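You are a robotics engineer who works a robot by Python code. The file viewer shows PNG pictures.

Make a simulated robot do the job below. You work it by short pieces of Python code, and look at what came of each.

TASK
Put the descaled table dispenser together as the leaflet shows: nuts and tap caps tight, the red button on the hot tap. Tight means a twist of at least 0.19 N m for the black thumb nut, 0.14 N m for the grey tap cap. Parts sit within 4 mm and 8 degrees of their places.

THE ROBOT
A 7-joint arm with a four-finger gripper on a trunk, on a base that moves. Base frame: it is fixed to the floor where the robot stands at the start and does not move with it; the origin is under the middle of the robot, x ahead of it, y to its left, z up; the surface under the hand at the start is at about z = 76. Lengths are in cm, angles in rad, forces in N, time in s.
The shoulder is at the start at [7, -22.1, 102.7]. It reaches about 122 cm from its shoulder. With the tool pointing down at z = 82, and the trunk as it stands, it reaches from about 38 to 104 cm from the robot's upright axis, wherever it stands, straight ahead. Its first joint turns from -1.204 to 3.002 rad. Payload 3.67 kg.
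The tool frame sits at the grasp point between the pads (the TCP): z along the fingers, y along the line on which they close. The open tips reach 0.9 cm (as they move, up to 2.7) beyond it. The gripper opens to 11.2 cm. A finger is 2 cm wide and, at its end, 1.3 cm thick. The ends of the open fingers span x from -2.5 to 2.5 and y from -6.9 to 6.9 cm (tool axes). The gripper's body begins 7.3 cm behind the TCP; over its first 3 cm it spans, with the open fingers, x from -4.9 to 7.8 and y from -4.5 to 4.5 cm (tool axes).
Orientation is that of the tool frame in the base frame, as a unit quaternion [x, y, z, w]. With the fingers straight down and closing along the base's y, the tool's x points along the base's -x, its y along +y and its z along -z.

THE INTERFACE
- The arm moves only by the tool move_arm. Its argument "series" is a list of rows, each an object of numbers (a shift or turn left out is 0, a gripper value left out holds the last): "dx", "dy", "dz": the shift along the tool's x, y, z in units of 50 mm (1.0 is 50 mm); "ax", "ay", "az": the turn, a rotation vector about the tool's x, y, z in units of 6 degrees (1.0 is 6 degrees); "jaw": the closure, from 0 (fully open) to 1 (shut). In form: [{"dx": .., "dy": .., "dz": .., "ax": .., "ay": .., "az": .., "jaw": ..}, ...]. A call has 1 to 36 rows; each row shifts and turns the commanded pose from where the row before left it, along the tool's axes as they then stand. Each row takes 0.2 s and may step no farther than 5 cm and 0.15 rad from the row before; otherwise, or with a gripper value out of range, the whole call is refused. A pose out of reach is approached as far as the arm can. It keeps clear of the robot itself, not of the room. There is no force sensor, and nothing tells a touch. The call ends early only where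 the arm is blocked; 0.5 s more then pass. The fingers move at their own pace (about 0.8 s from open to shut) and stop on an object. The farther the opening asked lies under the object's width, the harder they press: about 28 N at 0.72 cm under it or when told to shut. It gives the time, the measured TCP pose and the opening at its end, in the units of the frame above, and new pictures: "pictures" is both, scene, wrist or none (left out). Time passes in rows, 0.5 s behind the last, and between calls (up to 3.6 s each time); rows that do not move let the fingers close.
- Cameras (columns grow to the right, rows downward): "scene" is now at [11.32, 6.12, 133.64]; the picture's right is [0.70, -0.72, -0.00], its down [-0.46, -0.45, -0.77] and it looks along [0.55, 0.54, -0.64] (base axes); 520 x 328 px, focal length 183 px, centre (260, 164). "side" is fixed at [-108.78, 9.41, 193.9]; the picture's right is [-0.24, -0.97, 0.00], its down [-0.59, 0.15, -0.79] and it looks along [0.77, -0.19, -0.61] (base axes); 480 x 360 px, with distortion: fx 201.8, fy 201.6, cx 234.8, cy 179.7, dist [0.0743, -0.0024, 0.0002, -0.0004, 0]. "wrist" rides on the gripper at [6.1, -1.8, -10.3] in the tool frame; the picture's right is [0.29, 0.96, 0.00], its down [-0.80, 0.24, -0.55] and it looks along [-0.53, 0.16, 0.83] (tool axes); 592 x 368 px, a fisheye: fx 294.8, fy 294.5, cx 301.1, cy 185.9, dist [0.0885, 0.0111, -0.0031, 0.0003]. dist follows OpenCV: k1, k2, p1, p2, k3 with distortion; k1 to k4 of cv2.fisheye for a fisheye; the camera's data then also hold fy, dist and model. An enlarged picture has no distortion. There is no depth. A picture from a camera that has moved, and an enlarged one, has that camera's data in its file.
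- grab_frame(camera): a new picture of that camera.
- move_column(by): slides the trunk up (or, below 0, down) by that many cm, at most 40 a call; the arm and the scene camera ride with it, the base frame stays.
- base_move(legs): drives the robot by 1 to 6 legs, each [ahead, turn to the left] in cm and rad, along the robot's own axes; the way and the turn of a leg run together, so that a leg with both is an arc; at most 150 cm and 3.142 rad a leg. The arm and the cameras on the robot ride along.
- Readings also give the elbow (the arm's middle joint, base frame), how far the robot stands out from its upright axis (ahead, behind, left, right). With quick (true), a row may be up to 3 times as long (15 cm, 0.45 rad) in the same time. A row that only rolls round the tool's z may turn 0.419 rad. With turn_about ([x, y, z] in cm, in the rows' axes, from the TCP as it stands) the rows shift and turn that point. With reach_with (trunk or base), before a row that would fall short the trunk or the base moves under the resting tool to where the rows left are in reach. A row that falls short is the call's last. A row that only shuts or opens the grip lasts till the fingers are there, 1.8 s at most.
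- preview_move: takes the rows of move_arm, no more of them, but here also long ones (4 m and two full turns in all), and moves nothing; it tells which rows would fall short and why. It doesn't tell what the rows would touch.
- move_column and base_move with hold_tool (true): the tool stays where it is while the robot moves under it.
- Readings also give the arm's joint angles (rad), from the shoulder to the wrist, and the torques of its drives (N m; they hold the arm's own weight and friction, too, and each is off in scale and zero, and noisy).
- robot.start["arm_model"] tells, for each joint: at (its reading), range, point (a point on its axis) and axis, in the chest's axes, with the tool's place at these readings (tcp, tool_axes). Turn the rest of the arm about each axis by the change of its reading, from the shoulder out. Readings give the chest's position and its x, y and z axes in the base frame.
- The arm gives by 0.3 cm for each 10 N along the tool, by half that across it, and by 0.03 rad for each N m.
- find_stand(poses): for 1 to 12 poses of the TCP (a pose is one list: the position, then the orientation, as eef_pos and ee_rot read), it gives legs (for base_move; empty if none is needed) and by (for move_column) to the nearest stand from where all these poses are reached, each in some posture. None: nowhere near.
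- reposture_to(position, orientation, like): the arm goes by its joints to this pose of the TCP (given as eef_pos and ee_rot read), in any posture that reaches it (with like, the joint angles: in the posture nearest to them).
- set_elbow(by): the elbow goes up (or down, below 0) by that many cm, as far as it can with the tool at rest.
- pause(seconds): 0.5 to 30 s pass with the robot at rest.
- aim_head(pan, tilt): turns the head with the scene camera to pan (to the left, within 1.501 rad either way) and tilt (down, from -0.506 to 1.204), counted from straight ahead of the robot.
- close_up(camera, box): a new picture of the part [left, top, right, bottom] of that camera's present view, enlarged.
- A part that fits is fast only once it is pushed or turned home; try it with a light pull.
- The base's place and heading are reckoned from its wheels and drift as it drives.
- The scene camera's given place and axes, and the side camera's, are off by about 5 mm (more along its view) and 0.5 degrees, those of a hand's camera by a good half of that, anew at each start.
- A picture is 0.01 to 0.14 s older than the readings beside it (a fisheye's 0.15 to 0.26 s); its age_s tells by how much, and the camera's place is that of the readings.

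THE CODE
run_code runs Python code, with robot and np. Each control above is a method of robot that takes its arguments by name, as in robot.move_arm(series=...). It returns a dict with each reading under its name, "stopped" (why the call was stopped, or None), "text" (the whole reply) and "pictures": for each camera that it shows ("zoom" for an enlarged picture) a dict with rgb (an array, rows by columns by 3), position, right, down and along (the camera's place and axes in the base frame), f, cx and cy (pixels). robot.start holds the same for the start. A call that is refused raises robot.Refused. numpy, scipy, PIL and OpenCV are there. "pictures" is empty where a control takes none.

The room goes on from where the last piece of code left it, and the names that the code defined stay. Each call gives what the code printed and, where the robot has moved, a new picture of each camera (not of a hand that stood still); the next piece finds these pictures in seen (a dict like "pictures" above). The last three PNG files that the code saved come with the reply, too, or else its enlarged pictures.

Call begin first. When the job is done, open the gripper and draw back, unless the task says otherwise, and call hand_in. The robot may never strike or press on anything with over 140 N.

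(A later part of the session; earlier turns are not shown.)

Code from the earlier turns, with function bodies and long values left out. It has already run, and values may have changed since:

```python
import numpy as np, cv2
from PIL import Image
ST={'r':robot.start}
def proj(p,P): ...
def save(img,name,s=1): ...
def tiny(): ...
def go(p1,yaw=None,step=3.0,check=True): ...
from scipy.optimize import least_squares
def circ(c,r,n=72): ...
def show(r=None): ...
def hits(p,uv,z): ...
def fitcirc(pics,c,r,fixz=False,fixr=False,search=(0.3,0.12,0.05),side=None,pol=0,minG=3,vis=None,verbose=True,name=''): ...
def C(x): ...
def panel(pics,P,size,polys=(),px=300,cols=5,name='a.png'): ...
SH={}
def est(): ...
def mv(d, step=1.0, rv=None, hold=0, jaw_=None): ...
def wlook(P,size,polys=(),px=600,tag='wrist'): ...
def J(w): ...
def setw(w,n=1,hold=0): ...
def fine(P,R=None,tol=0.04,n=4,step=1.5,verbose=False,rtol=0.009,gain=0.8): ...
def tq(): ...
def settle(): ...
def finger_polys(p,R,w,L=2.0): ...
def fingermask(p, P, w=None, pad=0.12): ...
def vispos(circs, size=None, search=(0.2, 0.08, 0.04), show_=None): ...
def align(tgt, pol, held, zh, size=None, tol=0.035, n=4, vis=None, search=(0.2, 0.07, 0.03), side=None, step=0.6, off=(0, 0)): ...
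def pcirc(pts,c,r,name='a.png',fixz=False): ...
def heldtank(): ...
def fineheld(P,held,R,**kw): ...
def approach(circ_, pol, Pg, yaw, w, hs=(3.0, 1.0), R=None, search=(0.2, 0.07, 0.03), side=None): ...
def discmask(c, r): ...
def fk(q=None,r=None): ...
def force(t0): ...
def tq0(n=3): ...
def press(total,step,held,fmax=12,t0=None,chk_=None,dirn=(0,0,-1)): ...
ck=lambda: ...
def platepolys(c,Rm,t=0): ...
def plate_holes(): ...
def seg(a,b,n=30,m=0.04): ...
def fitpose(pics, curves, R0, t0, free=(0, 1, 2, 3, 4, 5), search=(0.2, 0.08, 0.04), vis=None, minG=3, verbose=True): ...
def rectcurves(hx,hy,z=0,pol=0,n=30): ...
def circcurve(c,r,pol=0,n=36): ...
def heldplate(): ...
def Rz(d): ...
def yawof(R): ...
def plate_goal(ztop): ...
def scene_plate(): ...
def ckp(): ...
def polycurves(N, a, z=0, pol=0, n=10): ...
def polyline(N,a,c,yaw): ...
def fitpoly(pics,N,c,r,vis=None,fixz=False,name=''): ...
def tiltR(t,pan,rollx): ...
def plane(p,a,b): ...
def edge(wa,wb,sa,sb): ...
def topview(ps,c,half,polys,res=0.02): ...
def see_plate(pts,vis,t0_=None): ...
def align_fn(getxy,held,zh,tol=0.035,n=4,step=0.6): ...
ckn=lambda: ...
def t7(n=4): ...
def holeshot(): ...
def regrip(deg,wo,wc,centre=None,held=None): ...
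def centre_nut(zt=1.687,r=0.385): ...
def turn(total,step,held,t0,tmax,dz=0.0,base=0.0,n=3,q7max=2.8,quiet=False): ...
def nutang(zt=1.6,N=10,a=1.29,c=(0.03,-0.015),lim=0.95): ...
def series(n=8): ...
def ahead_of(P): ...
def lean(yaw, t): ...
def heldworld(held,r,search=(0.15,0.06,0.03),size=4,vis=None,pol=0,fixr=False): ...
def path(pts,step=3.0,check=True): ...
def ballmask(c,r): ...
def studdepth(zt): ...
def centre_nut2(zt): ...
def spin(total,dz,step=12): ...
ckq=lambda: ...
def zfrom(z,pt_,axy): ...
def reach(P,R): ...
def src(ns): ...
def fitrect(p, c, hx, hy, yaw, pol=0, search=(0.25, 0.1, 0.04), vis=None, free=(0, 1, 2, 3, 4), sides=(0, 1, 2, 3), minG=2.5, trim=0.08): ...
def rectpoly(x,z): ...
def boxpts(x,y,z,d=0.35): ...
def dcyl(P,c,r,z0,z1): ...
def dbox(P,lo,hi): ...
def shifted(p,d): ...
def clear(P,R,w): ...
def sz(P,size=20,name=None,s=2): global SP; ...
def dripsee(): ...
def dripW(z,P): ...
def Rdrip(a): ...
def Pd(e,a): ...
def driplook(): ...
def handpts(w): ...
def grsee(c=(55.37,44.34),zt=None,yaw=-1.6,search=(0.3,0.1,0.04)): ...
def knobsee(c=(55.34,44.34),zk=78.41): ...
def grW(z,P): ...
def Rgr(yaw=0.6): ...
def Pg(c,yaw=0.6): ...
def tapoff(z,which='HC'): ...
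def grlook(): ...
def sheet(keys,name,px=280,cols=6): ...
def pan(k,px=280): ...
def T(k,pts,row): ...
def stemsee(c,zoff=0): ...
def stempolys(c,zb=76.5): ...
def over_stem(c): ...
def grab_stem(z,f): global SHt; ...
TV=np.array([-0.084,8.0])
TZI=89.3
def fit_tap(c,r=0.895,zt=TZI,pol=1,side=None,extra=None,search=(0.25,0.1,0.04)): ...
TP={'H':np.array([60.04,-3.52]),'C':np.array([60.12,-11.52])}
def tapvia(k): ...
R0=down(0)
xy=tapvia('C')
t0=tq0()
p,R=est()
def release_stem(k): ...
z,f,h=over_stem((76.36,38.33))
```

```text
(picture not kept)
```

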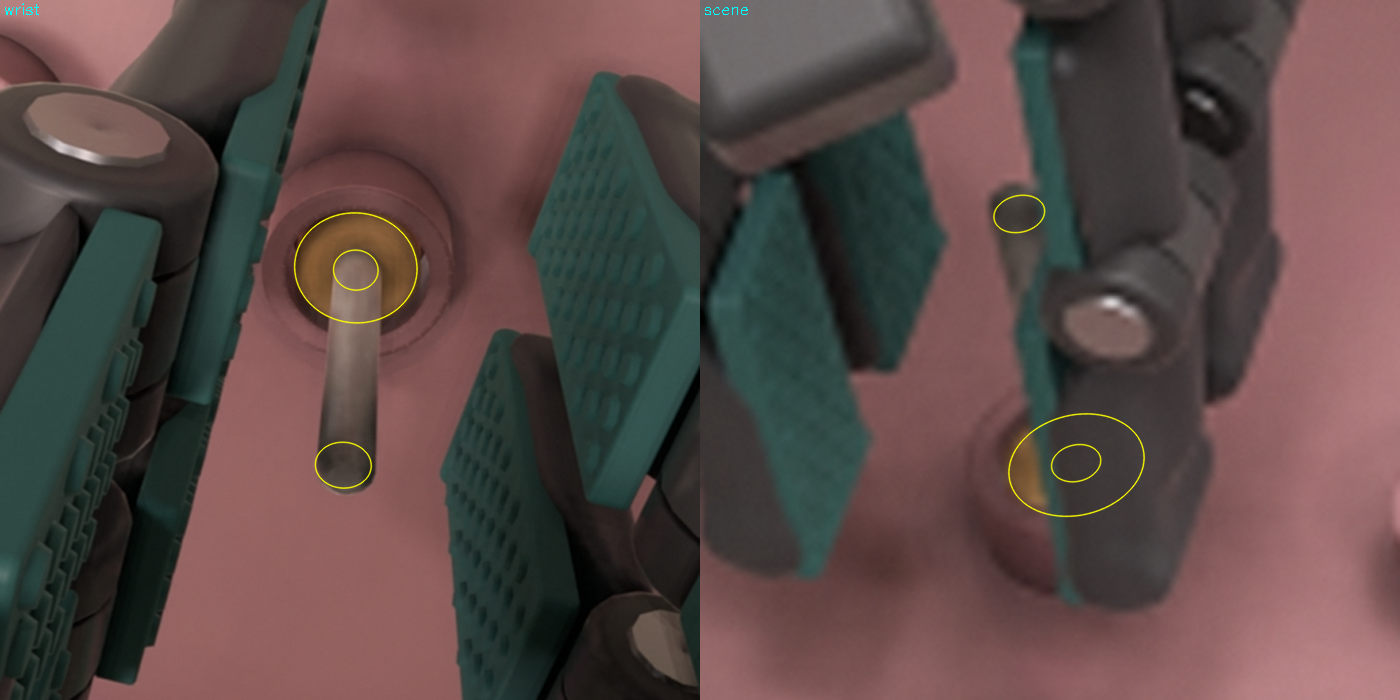

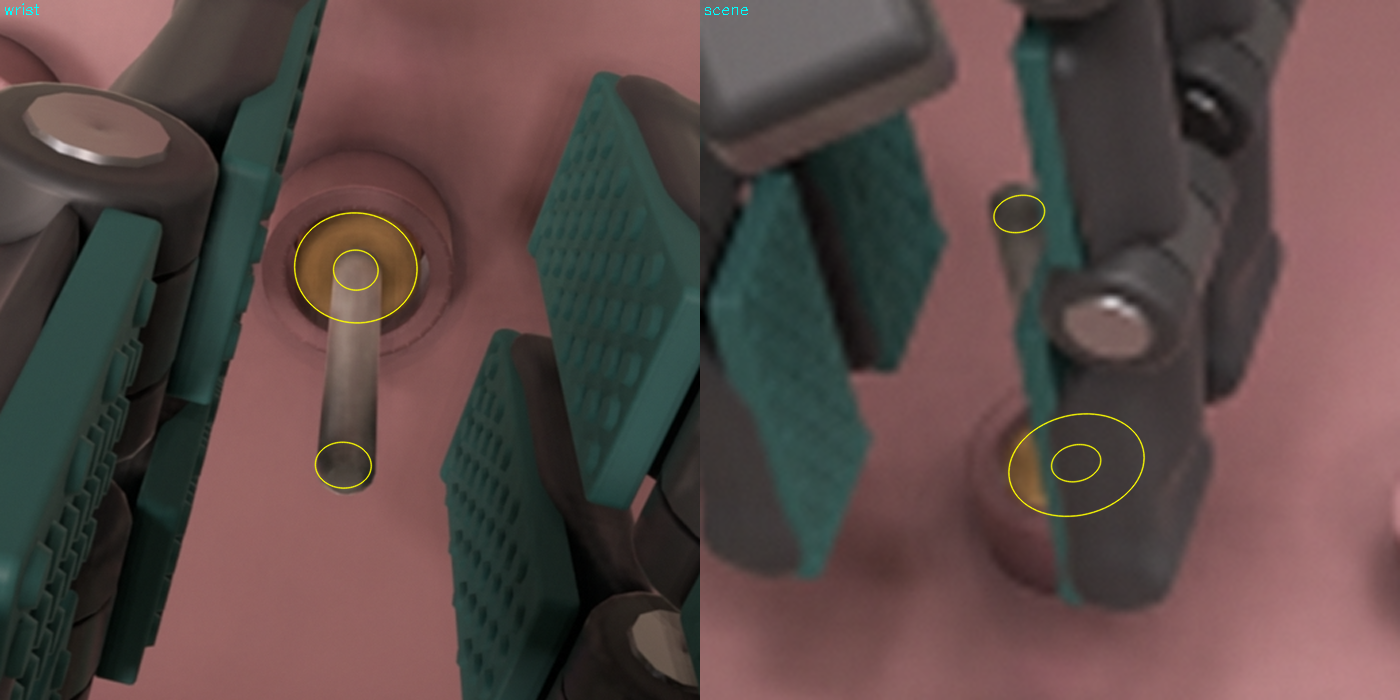

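```python
tiny()
grab_stem(z,f);save(np.asarray(Image.open('a.png')),'b.png')
go((72,32,100),0);go((57,10,100),0);go((58.5,1.0,98.5),0);settle()
z,f,g=fit_tap(TP['H']);print('H direct',f,g,z['tp']);z,f,g=fit_tap(TP['C']);print('C direct',f,g,z['tp'])
fine(np.r_[TP['H'],90.6]-R0.apply(SHt),R0,tol=0.15,n=1,step=1.0)
align_fn(lambda:tapvia('H'),SHt,89.85,tol=0.04,n=3,step=0.3)
p,R=est();b=p+R.apply(SHt);s=sz(b,9);z2=wlook(b,6);show()
save(np.hstack([panel([ZL[0]],ZL[1][:3],4.5,[C(ZL[1])],px=550,name=None),panel([z2,s],b,6,[circ(b,0.77),C(tapHo)],px=550,name=None)]),'a.png')
```

```text
held bottom [-1.547 -0.023  6.179]
w 0.58 [-0.65  -0.046  0.787]
[0.022 0.22  0.594]
[-0.223  0.418  0.984]
t 1536.9 T [74.873 38.301 87.76 ] yaw -0.1 z [-0.004  0.003 -1.   ] w 0.58 q [ 1.777  0.182  0.852  1.379 -1.173 -0.965  1.365] stop None
H direct [60.067 -3.614 89.3    0.895] [60.049 -3.607 89.344  0.895] [58.517  0.967 98.478]
C direct [ 60.143 -11.617  89.3     0.895] [ 60.129 -11.598  89.336   0.895] [58.517  0.967 98.478]
fine 1 err [-0.028 -0.252  0.144] rot [-0.089  0.914  0.05 ]
   ref C [ 60.077 -11.462] free z [ 60.081 -11.466  89.291]
  align [59.993 -3.462] e [-0.088 -0.197 -0.61 ]
   ref C [ 60.153 -11.435] free z [ 60.149 -11.432  89.31 ]
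  align [60.069 -3.435] e [-0.004  0.003 -0.053]
t 1547.2 T [58.551 -3.399 96.1  ] yaw -0.1 z [ 0.  0. -1.] w 0.58 q [ 2.313  0.935  0.426  2.316 -1.583 -0.925  1.51 ] stop None
at 1547 s; pictures: scene, wrist, side, t.png, b.png, a.png
```

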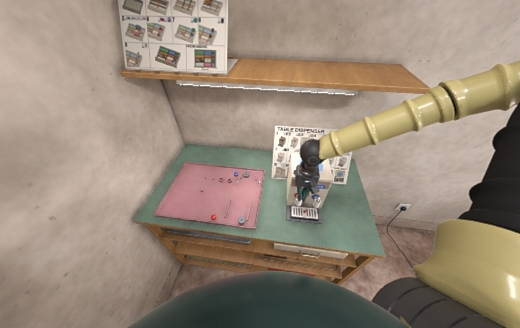

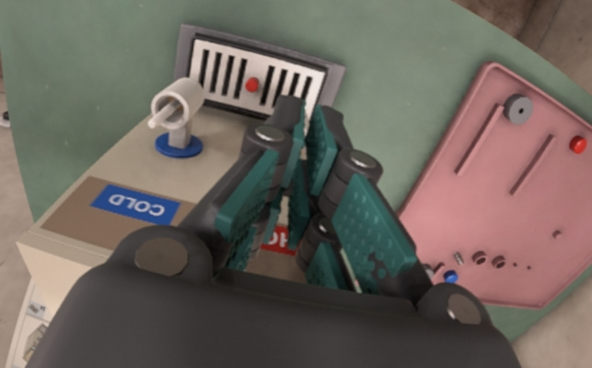

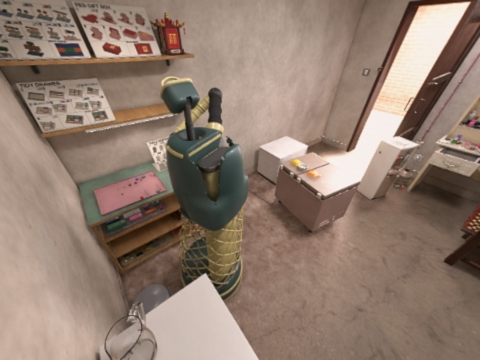

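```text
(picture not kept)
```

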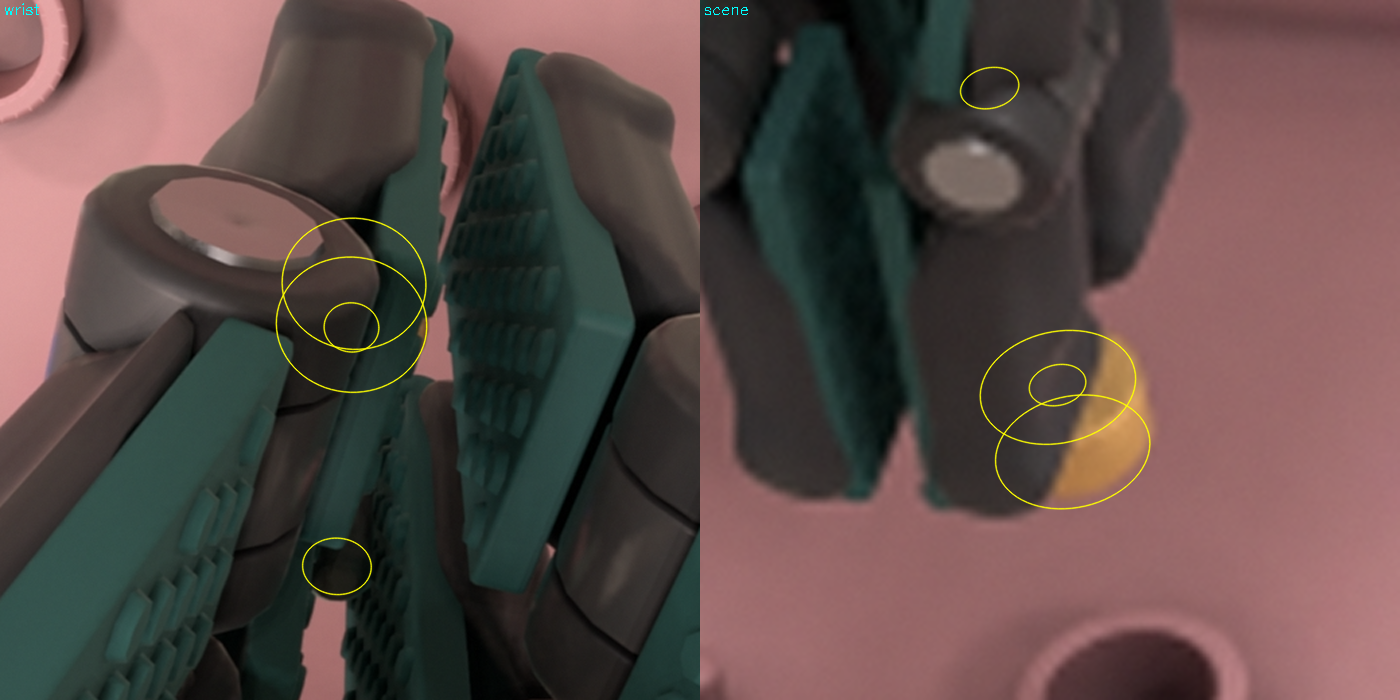

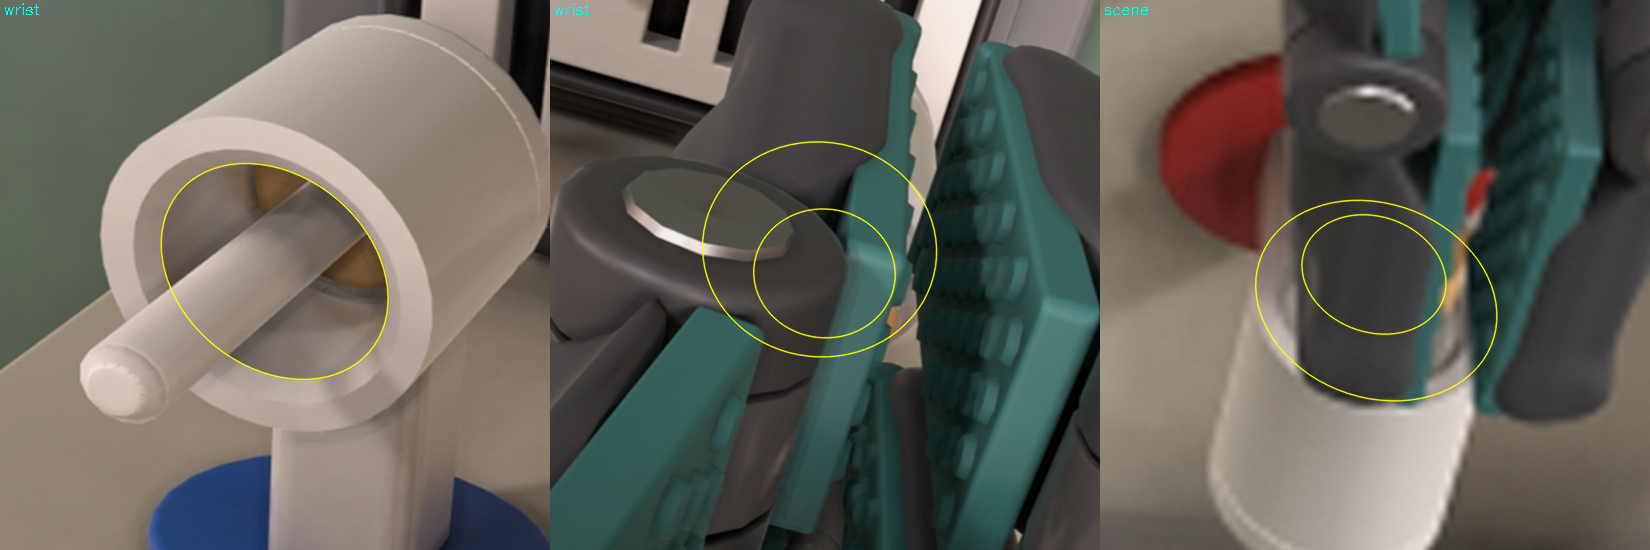

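```python
tiny()
t0=tq0()
_,lag=press(1.0,0.25,SHt,fmax=3.5,t0=t0)
settle();xy=tapvia('H');p,R=est();h=p+R.apply(SHt);e=xy-h[:2];print(e,h)
assert h[2]<89.1 and np.abs(e).max()<0.15
mv(np.r_[e*0.7,-0.6],0.2);print(force(t0));mv([0,0,-0.6],0.2);print(force(t0));mv([0,0,-0.6],0.2);print(force(t0))
settle();xy=tapvia('H');p,R=est();h=p+R.apply(SHt);print(xy-h[:2],h,clear(p,R,0.6))
t0=tq0();press(1.05,0.15,SHt,fmax=2.5,t0=t0);p,R=est();print(clear(p,R,0.6));h=p+R.apply(SHt)
if h[2]<86.7: release_stem('H')
```

```text
cmd 0.25 [60.112 -3.498 89.738] lag 0.08 F [-0.4 -0.5  0.5] 
  cmd 0.50 [60.017 -3.502 89.449] lag 0.04 F [-1.  -0.4  0.2] 
  cmd 0.75 [60.032 -3.586 89.165] lag 0.01 F [ 0.3 -0.1 -0.1] 
  cmd 1.00 [60.06  -3.532 88.963] lag 0.06 F [ 0.3 -0.6 -0.2] 
   ref C [ 60.099 -11.58 ] free z [ 60.086 -11.57   89.327]
[-0.048 -0.052] [60.062 -3.528 88.98 ]
[-0.066  0.184 -1.287]
[ 0.541  0.111 -0.897]
[0.389 0.047 0.352]
   ref C [ 60.099 -11.518] free z [ 60.079 -11.502  89.338]
[0.029 0.027] [59.985 -3.545 87.241] {'H': 1.41, 'C': 5.26, 'wall': 1.47, 'nut': 1.17, 'low': 90.86, 'body': 100.71}
  cmd 0.15 [60.019 -3.5   87.034] lag -0.06 F [-0.2 -0.1  0.6] 
  cmd 0.30 [59.99  -3.564 86.822] lag -0.13 F [-0.8 -0.3  1.4] 
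  cmd 0.45 [60.045 -3.52  86.719] lag -0.08 F [-0.5 -0.7  0.8] 
  cmd 0.60 [59.991 -3.603 86.519] lag -0.13 F [-0.3 -0.2  1. ] 
  cmd 0.75 [59.981 -3.495 86.458] lag -0.04 F [-1.1 -0.5  5.2] 
{'H': 0.63, 'C': 5.14, 'wall': 0.87, 'nut': 1.18, 'low': 90.07, 'body': 99.93}
[59.963 -3.509 89.3    0.895] [59.92  -3.522 89.4    0.895]
t 1564.0 T [58.393 -3.537 95.8  ] yaw -0.1 z [-0.002  0.002 -1.   ] w 2.69 q [ 2.302  0.939  0.428  2.314 -1.59  -0.922  1.511] stop None
at 1564 s; pictures: scene, wrist, side, t.png, a.png
```

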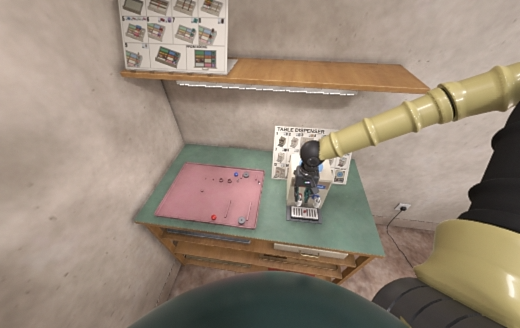

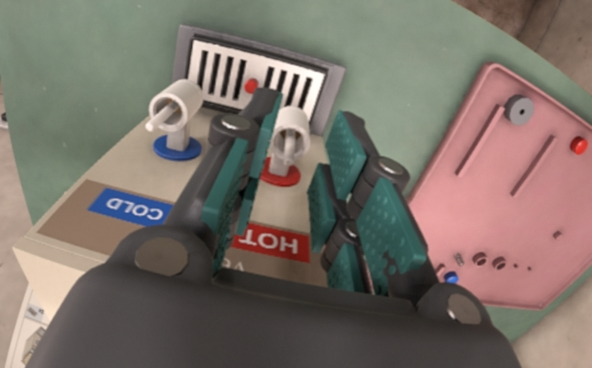

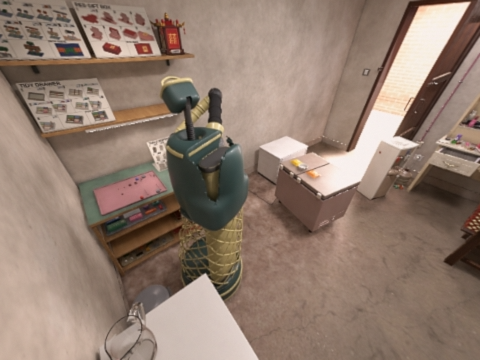

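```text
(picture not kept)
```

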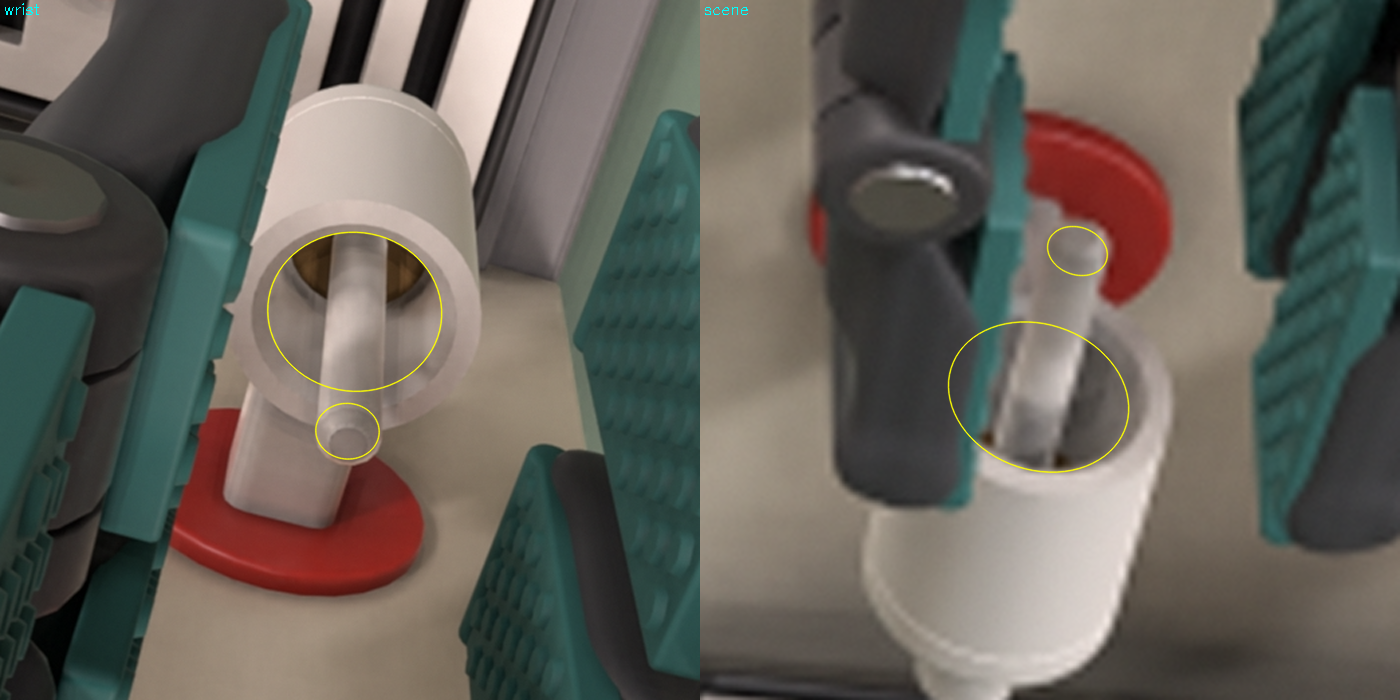

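```python
tiny()
def springfit(z,c,zb=76.5,h=1.78,r=0.55,free=(0,1)):
    im=cv2.GaussianBlur(z['rgb'].astype(np.float32),(0,0),1.2)
    ratio=im[...,0]/(im[...,1]+1);m=((ratio<1.25)&(ratio>0.92)&(im.mean(2)>45)).astype(np.uint8)
    hull=lambda x,k=1: cv2.convexHull(proj(z,np.vstack([circ([x[0],x[1],zb+0.05],x[2]*k),circ([x[0],x[1],zb+x[3]-0.03],x[2]*k)])).astype(np.float32))
    x=np.array([c[0],c[1],r,h]);an=np.linspace(0,2*np.pi,36,endpoint=False);D=np.c_[np.cos(an),np.sin(an)];free=list(free)
    for k in(1.6,1.3):
        roi=np.zeros_like(m);cv2.fillConvexPoly(roi,hull(x,k).astype(np.int32),1);mm=cv2.morphologyEx(m*roi,cv2.MORPH_OPEN,np.ones((3,3),np.uint8))
        vv,uu=np.nonzero(mm);S=np.percentile(np.c_[uu+.5,vv+.5]@D.T,99.9,axis=0)
        def f(y):
            xx=x.copy();xx[free]=y;return (proj(z,np.vstack([circ([xx[0],xx[1],zb+0.05],xx[2]),circ([xx[0],xx[1],zb+xx[3]-0.03],xx[2])]))@D.T).max(0)-S
        s=least_squares(f,x[free],loss='soft_l1',f_scale=3);x[free]=s.x
    return x
for k,c in(('sp2',(76.83,28.77)),('sp1',(77.0,16.67))):
    for p in SH[k]: print(k,p['tag'],springfit(p,c,free=(0,1,2,3)),springfit(p,c))
def sprpolys(c,zb=76.5): return [circ(np.r_[c,zb+0.05],0.55),circ(np.r_[c,zb+1.75],0.55)]
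PX=np.array([-1.7,0,0])
def sprsee(c):
    z=wlook(np.r_[c,77.4],4.5);x=springfit(z,c);h=z['tp']+z['tR']@PX;print('spring',x[:2],'pair',h);return z,x,h
go((57,-3.5,99),0);go((57,10,99),0);go((73,28,90),0)
c=np.array([76.83,28.77]);fine(np.r_[c,83.0]-R0.apply(PX),R0,tol=0.15,n=1,step=1);settle();z,x,h=sprsee(c)
s=sz(np.r_[c,78],10);panel([z,s],np.r_[c,77.4],5,sprpolys(x[:2]),px=600,name='a.png');show()
```

```text
sp2 s2 [76.775 28.794  0.505  1.956] [76.86  28.796  0.55   1.78 ]
sp2 s3 [76.767 28.745  0.522  1.823] [76.785 28.741  0.55   1.78 ]
sp2 s4 [76.728 28.793  0.519  1.909] [76.743 28.783  0.55   1.78 ]
sp2 s5 [76.803 28.893  0.521  1.87 ] [76.812 28.9    0.55   1.78 ]
sp2 s6 [76.767 28.739  0.498  1.939] [76.831 28.77   0.55   1.78 ]
sp2 s7 [76.925 28.77   0.502  1.798] [76.934 28.766  0.55   1.78 ]
sp1 s4 [76.9   16.723  0.503  1.954] [76.92 16.65  0.55  1.78]
sp1 s5 [76.982 16.735  0.52   1.854] [76.99  16.723  0.55   1.78 ]
sp1 s6 [76.967 16.652  0.504  1.9  ] [77.014 16.627  0.55   1.78 ]
sp1 s7 [77.141 16.607  0.525  1.767] [77.139 16.609  0.55   1.78 ]
fine 1 err [-0.191 -0.055  0.027] rot [ 1.285 -0.726  0.989]
spring [76.888 28.818] pair [77.016 28.823 82.963]
t 1571.0 T [75.327 28.813 82.97 ] yaw -0.1 z [ 0.  0. -1.] w 2.69 q [ 1.766  0.314  0.787  1.51  -1.276 -0.881  1.382] stop None
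at 1571 s; pictures: scene, wrist, side, t.png, a.png
```

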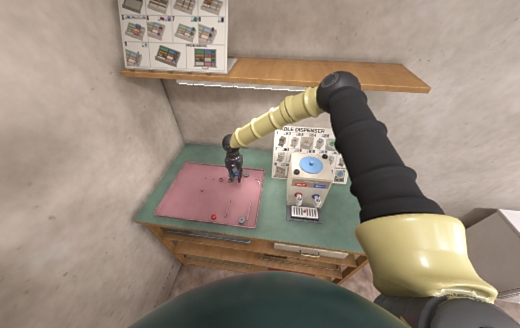

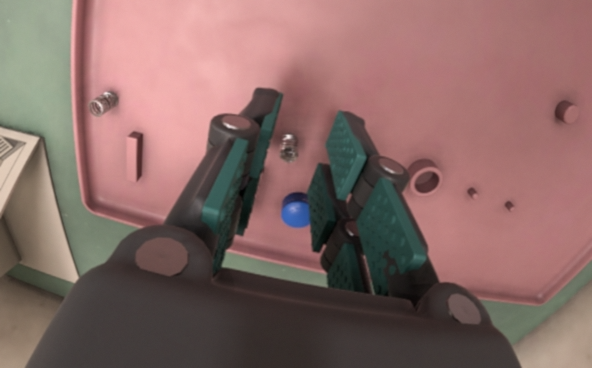

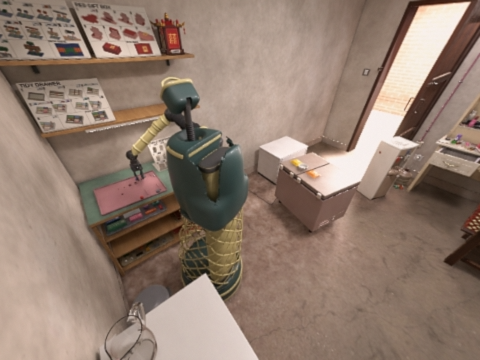

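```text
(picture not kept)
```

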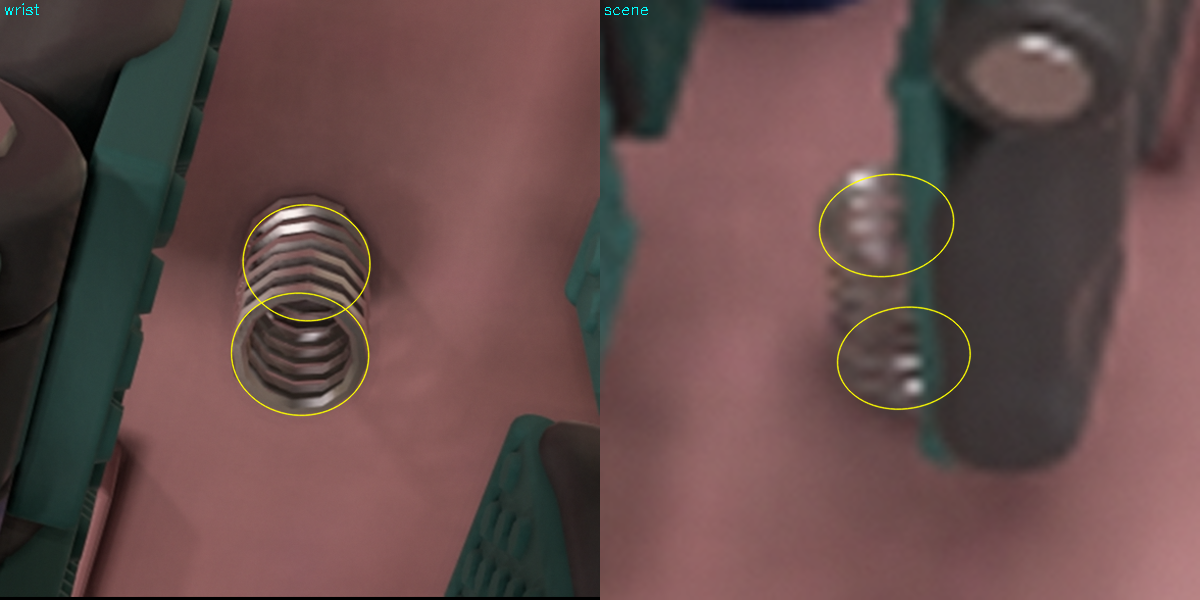

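```python
tiny()
def sprpolys(c,zb=76.5): return [circ(np.r_[c,zb+0.05],0.53),circ(np.r_[c,zb+1.75],0.53)]
def sprsee(c):
    z=wlook(np.r_[c,77.4],4.5);x=springfit(z,c,r=0.53);v=z['position'][:2]-x[:2];x[:2]+=0.06*v/np.linalg.norm(v)
    h=z['tp']+z['tR']@PX;print('spring',x[:2],'pair',h);return z,x,h
z,x,h=sprsee(c);t0=tq0()
mv(np.r_[x[:2],81.6]-h,0.4);settle();z,x,h=sprsee(x[:2])
mv(np.r_[x[:2],80.1]-h,0.3);settle();z,x,h=sprsee(x[:2]);print(force(t0))
s=sz(np.r_[c,78],10);panel([z,s],np.r_[c,77.4],4.5,sprpolys(x[:2]),px=600,name='a.png');show()
```

```text
spring [76.83  28.804] pair [77.016 28.823 82.963]
spring [76.731 28.743] pair [76.667 28.799 81.714]
spring [76.781 28.87 ] pair [76.647 28.789 79.985]
[ 0.691 -0.139 -1.105]
t 1575.8 T [74.897 28.804 80.01 ] yaw -0.1 z [ 0.  0. -1.] w 2.69 q [ 1.717  0.302  0.778  1.484 -1.304 -0.853  1.391] stop None
at 1576 s; pictures: scene, wrist, side, t.png, a.png
```

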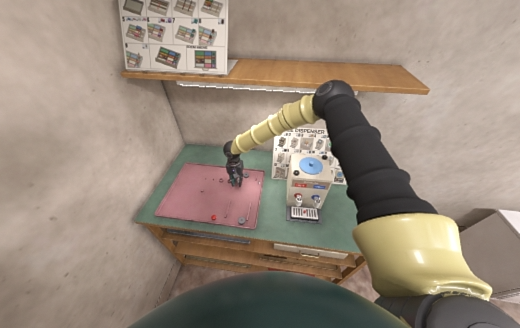

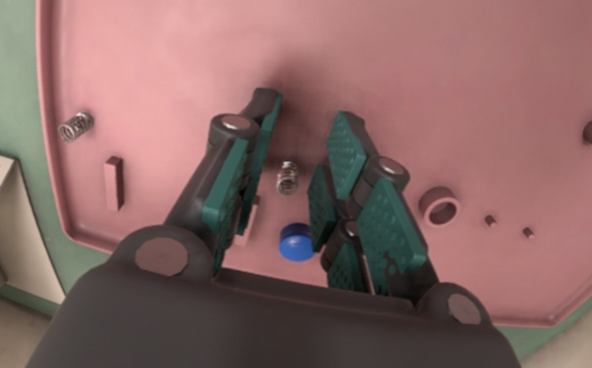

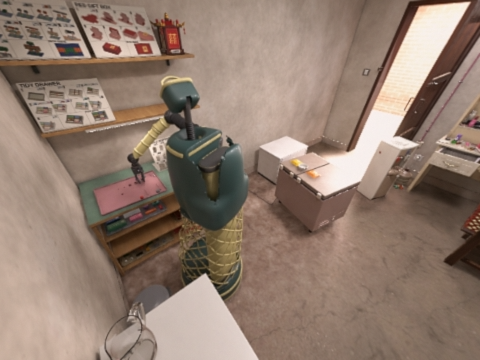

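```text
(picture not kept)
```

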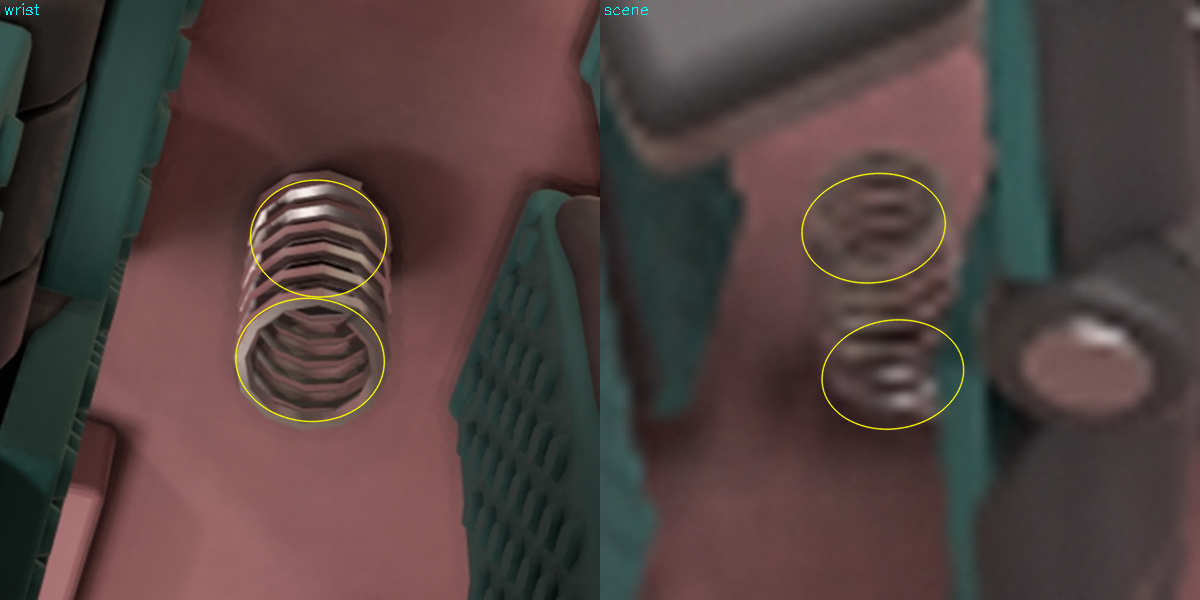

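```python
tiny()
def grab_spring(z,x,h):
    global PHt
    e=z['tR']@np.array([0,(z['tR'].T@(np.r_[x[:2],77.4]-z['tp']))[1],0])
    if np.abs(e).max()>0.04: mv(e*0.9,0.1);settle();z,x,h=sprsee(x[:2])
    im0=panel([z],np.r_[x[:2],77.4],4,sprpolys(x[:2]),px=550,name=None)
    PHt=z['tR'].T@(np.r_[x[:2],76.5]-z['tp']);print('held bottom',PHt);PHt[1]=0
    t0=tq0();setw(1.35,n=4,hold=1);setw(0.7,n=4,hold=2);settle();print('w',ST['r']['gripper_width'],force(t0))
    mv([0,0,1.0],0.2);mv([0,0,3],1);settle()
    p,R=est();b=p+R.apply(PHt);z2=wlook(b+[0,0,1],5);s=sz(b+[0,0,1],10)
    save(np.hstack([im0,panel([z2,s],b+[0,0,1],5,sprpolys(b[:2],b[2]),px=550,name=None)]),'a.png');show()
grab_spring(z,x,h)
```

```text
spring [76.888 28.813] pair [76.839 28.823 79.984]
held bottom [-1.751 -0.006  3.484]
w 1.07 [ 0.424 -0.287  0.165]
t 1584.4 T [75.116 28.73  83.9  ] yaw 0.0 z [ 0.002 -0.    -1.   ] w 1.07 q [ 1.784  0.318  0.785  1.527 -1.274 -0.883  1.388] stop None
at 1584 s; pictures: scene, wrist, side, t.png, a.png
```

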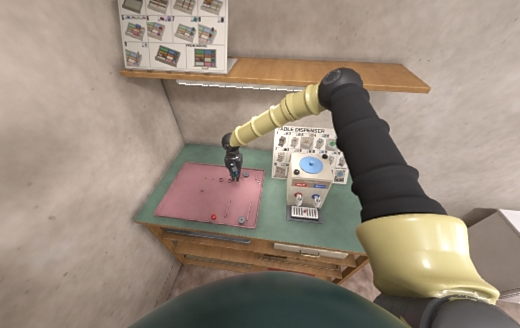

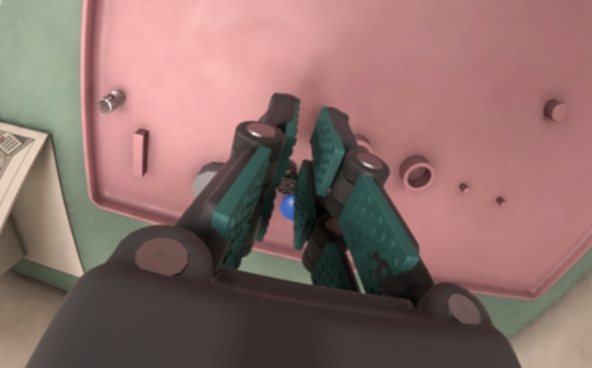

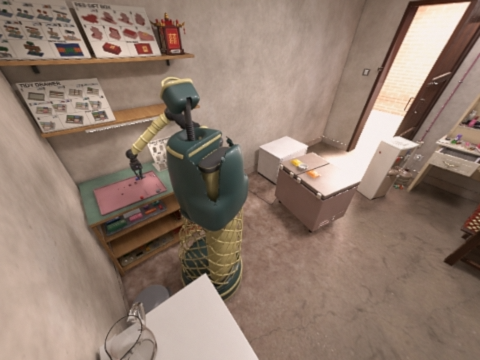

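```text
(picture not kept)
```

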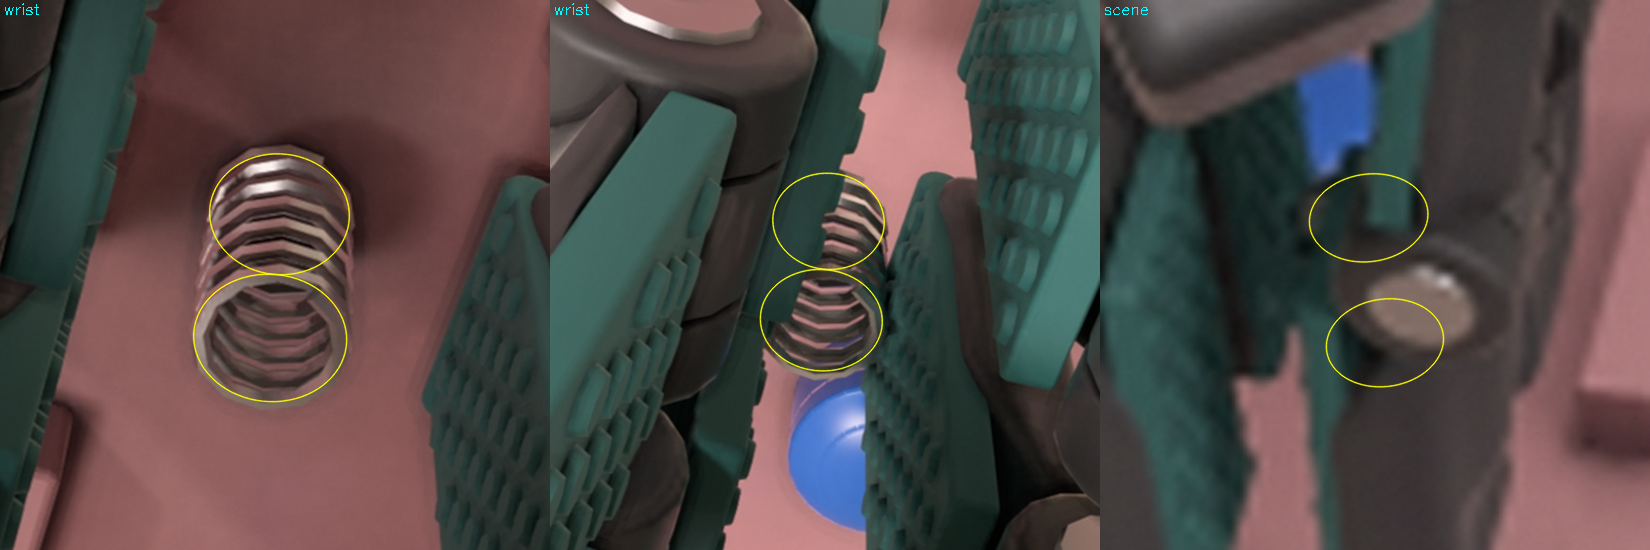

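```python
tiny()
def rodoff(k,show_=False):
    z,f,g=fit_tap(TP[k]);zr=91.88+(g[2]-TZI);z2=wlook(np.r_[g[:2],zr],1.8)
    q=fitcirc([z2],np.r_[g[:2],zr],0.18,fixz=True,fixr=False,search=(0.1,0.05,0.025),verbose=False,minG=1.5)
    print(k,'tap',g[:3],'rod',q,'off',q[:2]-g[:2])
    return q[:2]-g[:2],panel([z2],q[:3],1.6,[C(q),circ(q[:3]-[0,0,0.15],0.3)],px=400,name=None)
go((72,28,99),0);go((57,10,99),0);ims=[];RO={'H':[],'C':[]}
for P,ks in(((58.3,1.2,98.0),'HC'),((60.5,1.2,99.0),'H'),((58.3,-7.0,98),'C'),((60.0,-7.0,99.5),'C')):
    print(clear(P,R0,1.07));go(P,0);settle()
    for k in ks:
        o,im=rodoff(k);RO[k].append(o);ims.append(im)
save(np.hstack(ims),'a.png')
```

```text
{'H': 6.15, 'C': 11.13, 'wall': 3.2, 'nut': 3.55, 'low': 95.39, 'body': 105.3}
H tap [59.553 -3.429 90.557] rod [59.546 -3.339 93.137  0.181] off [-0.007  0.09 ]
C tap [ 60.151 -11.515  89.29 ] rod [ 60.146 -11.557  91.87    0.256] off [-0.005 -0.042]
{'H': 7.0, 'C': 11.34, 'wall': 1.0, 'nut': 1.5, 'low': 96.39, 'body': 106.3}
H tap [60.047 -3.509 89.341] rod [60.094 -3.521 91.921  0.179] off [ 0.047 -0.012]
{'H': 5.95, 'C': 6.1, 'wall': 3.2, 'nut': 4.46, 'low': 95.39, 'body': 105.3}
C tap [ 60.058 -11.643  89.357] rod [ 60.108 -11.715  91.937   0.206] off [ 0.051 -0.071]
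{'H': 7.45, 'C': 7.53, 'wall': 1.5, 'nut': 3.52, 'low': 96.89, 'body': 106.8}
C tap [ 60.044 -11.606  89.315] rod [ 60.059 -11.709  91.895   0.179] off [ 0.014 -0.102]
at 1593 s; pictures: scene, wrist, side, t.png, a.png
```

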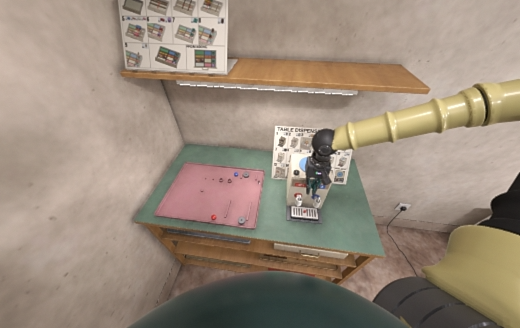

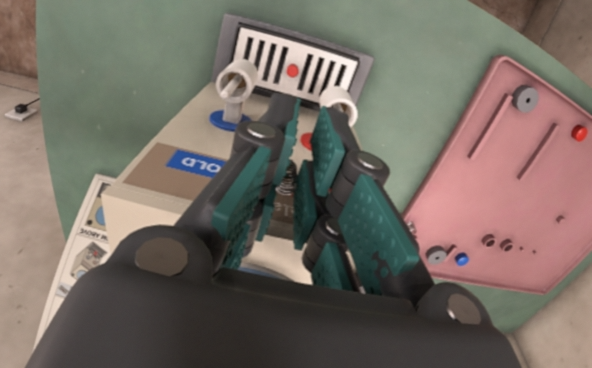

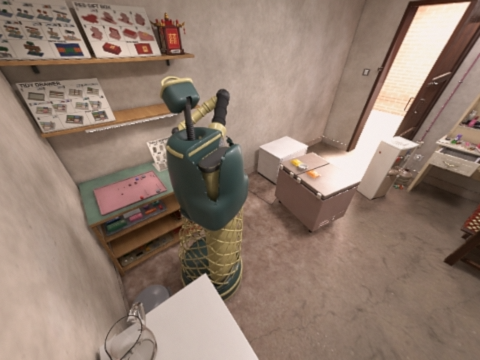

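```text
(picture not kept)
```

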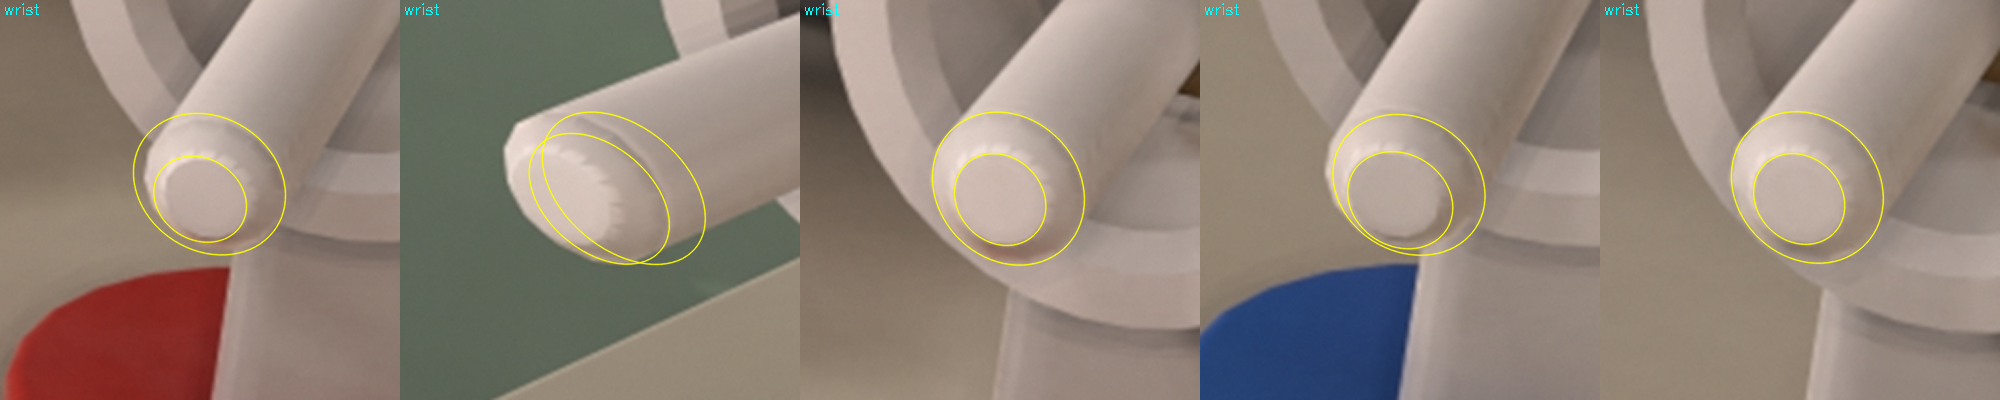

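```python
tiny()
RO={'H':np.array([0.04,0.0]),'C':np.array([0.01,-0.08])}
def over_rod(k,held,zh=92.25,pol=lambda b:sprpolys(b[:2],b[2])):
    fine(np.r_[TP[k],zh+0.8]-R0.apply(held),R0,tol=0.15,n=1,step=1.0)
    align_fn(lambda:tapvia(k)+RO[k],held,zh,tol=0.04,n=4,step=0.3)
    p,R=est();b=p+R.apply(held);s=sz(b,8);z2=wlook(b,4.5);show();xy=tapvia(k)+RO[k]
    save(np.hstack([panel([ZL[0]],ZL[1][:3],4.5,[C(ZL[1])],px=550,name=None),panel([z2,s],b,4.5,pol(b)+[circ(np.r_[xy,91.75],0.3)],px=550,name=None)]),'a.png')
over_rod('C',PHt)
```

```text
fine 1 err [-0.041 -0.09   0.048] rot [-2.464  2.338 -1.843]
   ref H [59.927 -3.602] free z [59.938 -3.585 89.272]
  align [ 60.021 -11.682] e [-0.156 -0.253 -0.765]
   ref H [60.035 -3.631] free z [60.042 -3.62  89.283]
  align [ 60.129 -11.711] e [ 0.018 -0.018 -0.122]
   ref H [60.015 -3.555] free z [60.012 -3.56  89.308]
  align [ 60.109 -11.635] e [-0.004  0.061 -0.039]
   ref H [59.913 -3.526] free z [59.923 -3.51  89.274]
  align [ 60.007 -11.606] e [ 0.019 -0.048 -0.008]
   ref H [60.017 -3.456] free z [59.955 -3.547 89.449]
  align [ 60.111 -11.536] e [ 0.051  0.088 -0.111]
t 1599.8 T [ 58.269 -11.596  95.82 ] yaw 0.2 z [ 0.003  0.004 -1.   ] w 1.07 q [ 2.456  1.168  0.281  2.337 -1.649 -1.037  1.349] stop None
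   ref H [60.017 -3.456] free z [59.954 -3.548 89.451]
at 1600 s; pictures: scene, wrist, side, t.png, a.png
```

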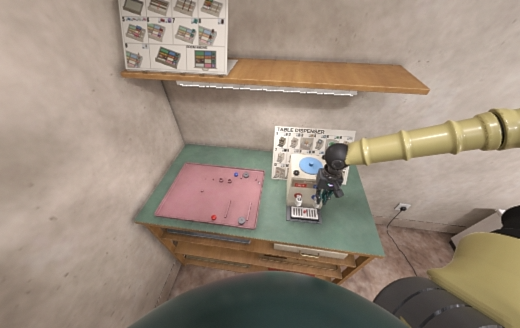

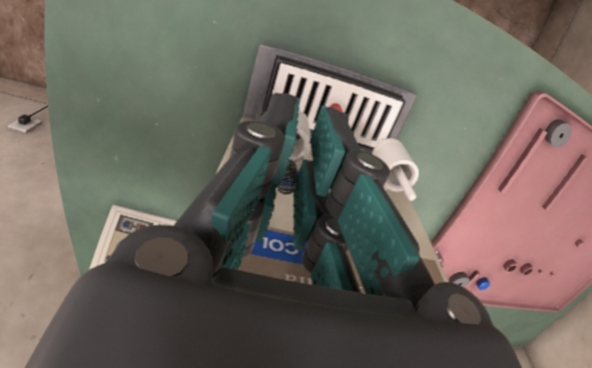

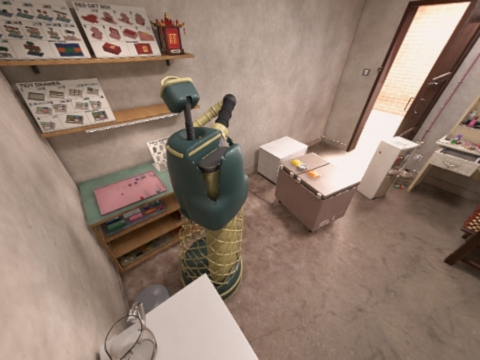

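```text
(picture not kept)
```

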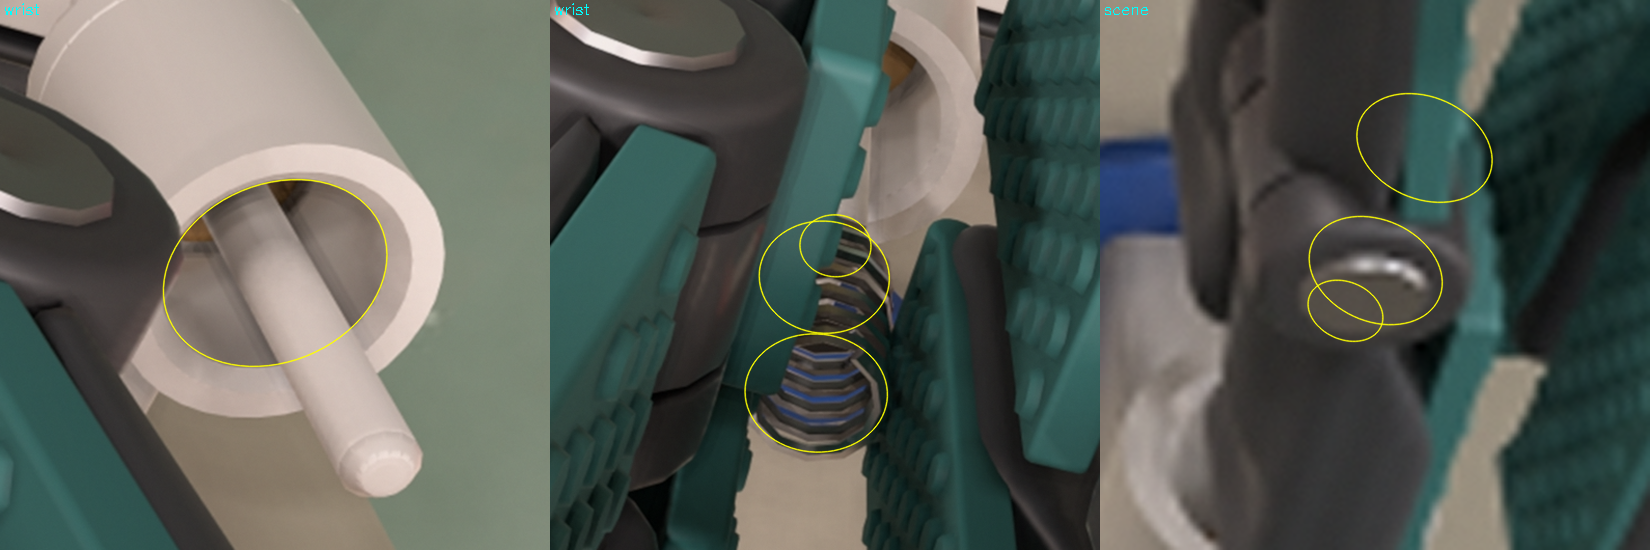

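```python
tiny()
def tapvia(k):
    o='H' if k=='C' else 'C';z,f,g=fit_tap(TP[o]);globals()['ZL']=(z,f)
    if abs(g[2]-TZI)>0.3: g=f
    print('   ref',o,g[:3]);globals()['DZ']=g[2]-TZI
    return g[:2]+(TV if k=='H' else -TV)
def heldlook(k,held,size=4.5,pol=lambda b:sprpolys(b[:2],b[2])):
    settle();xy=tapvia(k)+RO[k];p,R=est();b=p+R.apply(held);print('held',b-[0,0,DZ],'e',xy-b[:2],clear(p,R,ST['r']['gripper_width']))
    z2=wlook(b+[0,0,0.6],size);return np.hstack([panel([z2],b+[0,0,0.6],size,px=550,name=None),panel([z2],b+[0,0,0.6],size,pol(b)+[circ(np.r_[xy,91.75+DZ],0.3)],px=550,name=None)])
t0=tq0();press(1.4,0.2,PHt,fmax=3,t0=t0);save(heldlook('C',PHt),'a.png')
```

```text
cmd 0.20 [ 60.123 -11.681  92.033] lag -0.13 F [-0.2 -0.3  0.4] 
  cmd 0.40 [ 60.073 -11.543  91.847] lag -0.11 F [-0.5 -0.4  2. ] 
  cmd 0.60 [ 60.126 -11.662  91.721] lag -0.04 F [-0.2 -0.3  1.1] 
  cmd 0.80 [ 60.088 -11.582  91.442] lag -0.12 F [ 0.  -0.3  1. ] 
  cmd 1.00 [ 60.064 -11.623  91.285] lag -0.08 F [ 0.  -0.2 -0.9] 
  cmd 1.20 [ 60.129 -11.589  91.14 ] lag -0.02 F [-0.4 -0.3  0.9] 
  cmd 1.40 [ 60.2   -11.567  90.899] lag -0.06 F [-0.1 -0.5 -1.1] 
   ref H [60.038 -3.497 89.366]
held [ 60.202 -11.564  90.845] e [-0.07  -0.014] {'H': 5.44, 'C': 2.33, 'wall': 2.39, 'nut': 5.4, 'low': 91.77, 'body': 101.67}
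at 1606 s; pictures: scene, wrist, side, t.png, a.png
```

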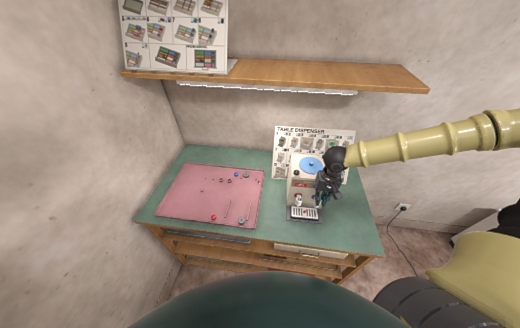

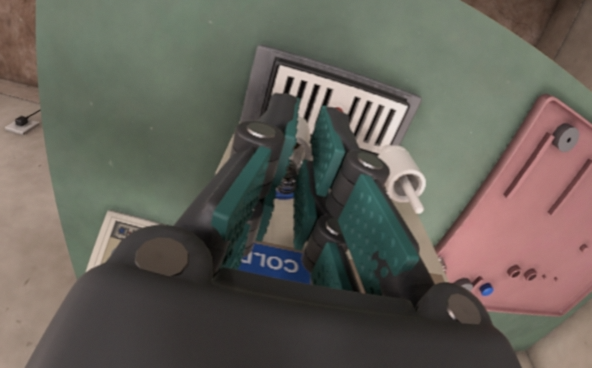

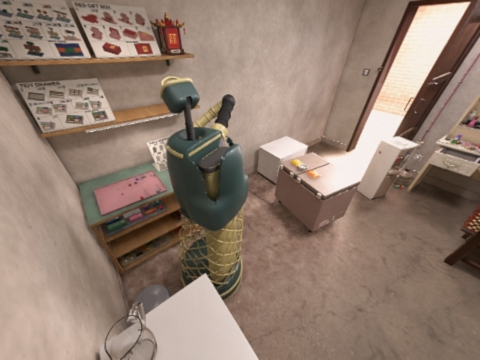

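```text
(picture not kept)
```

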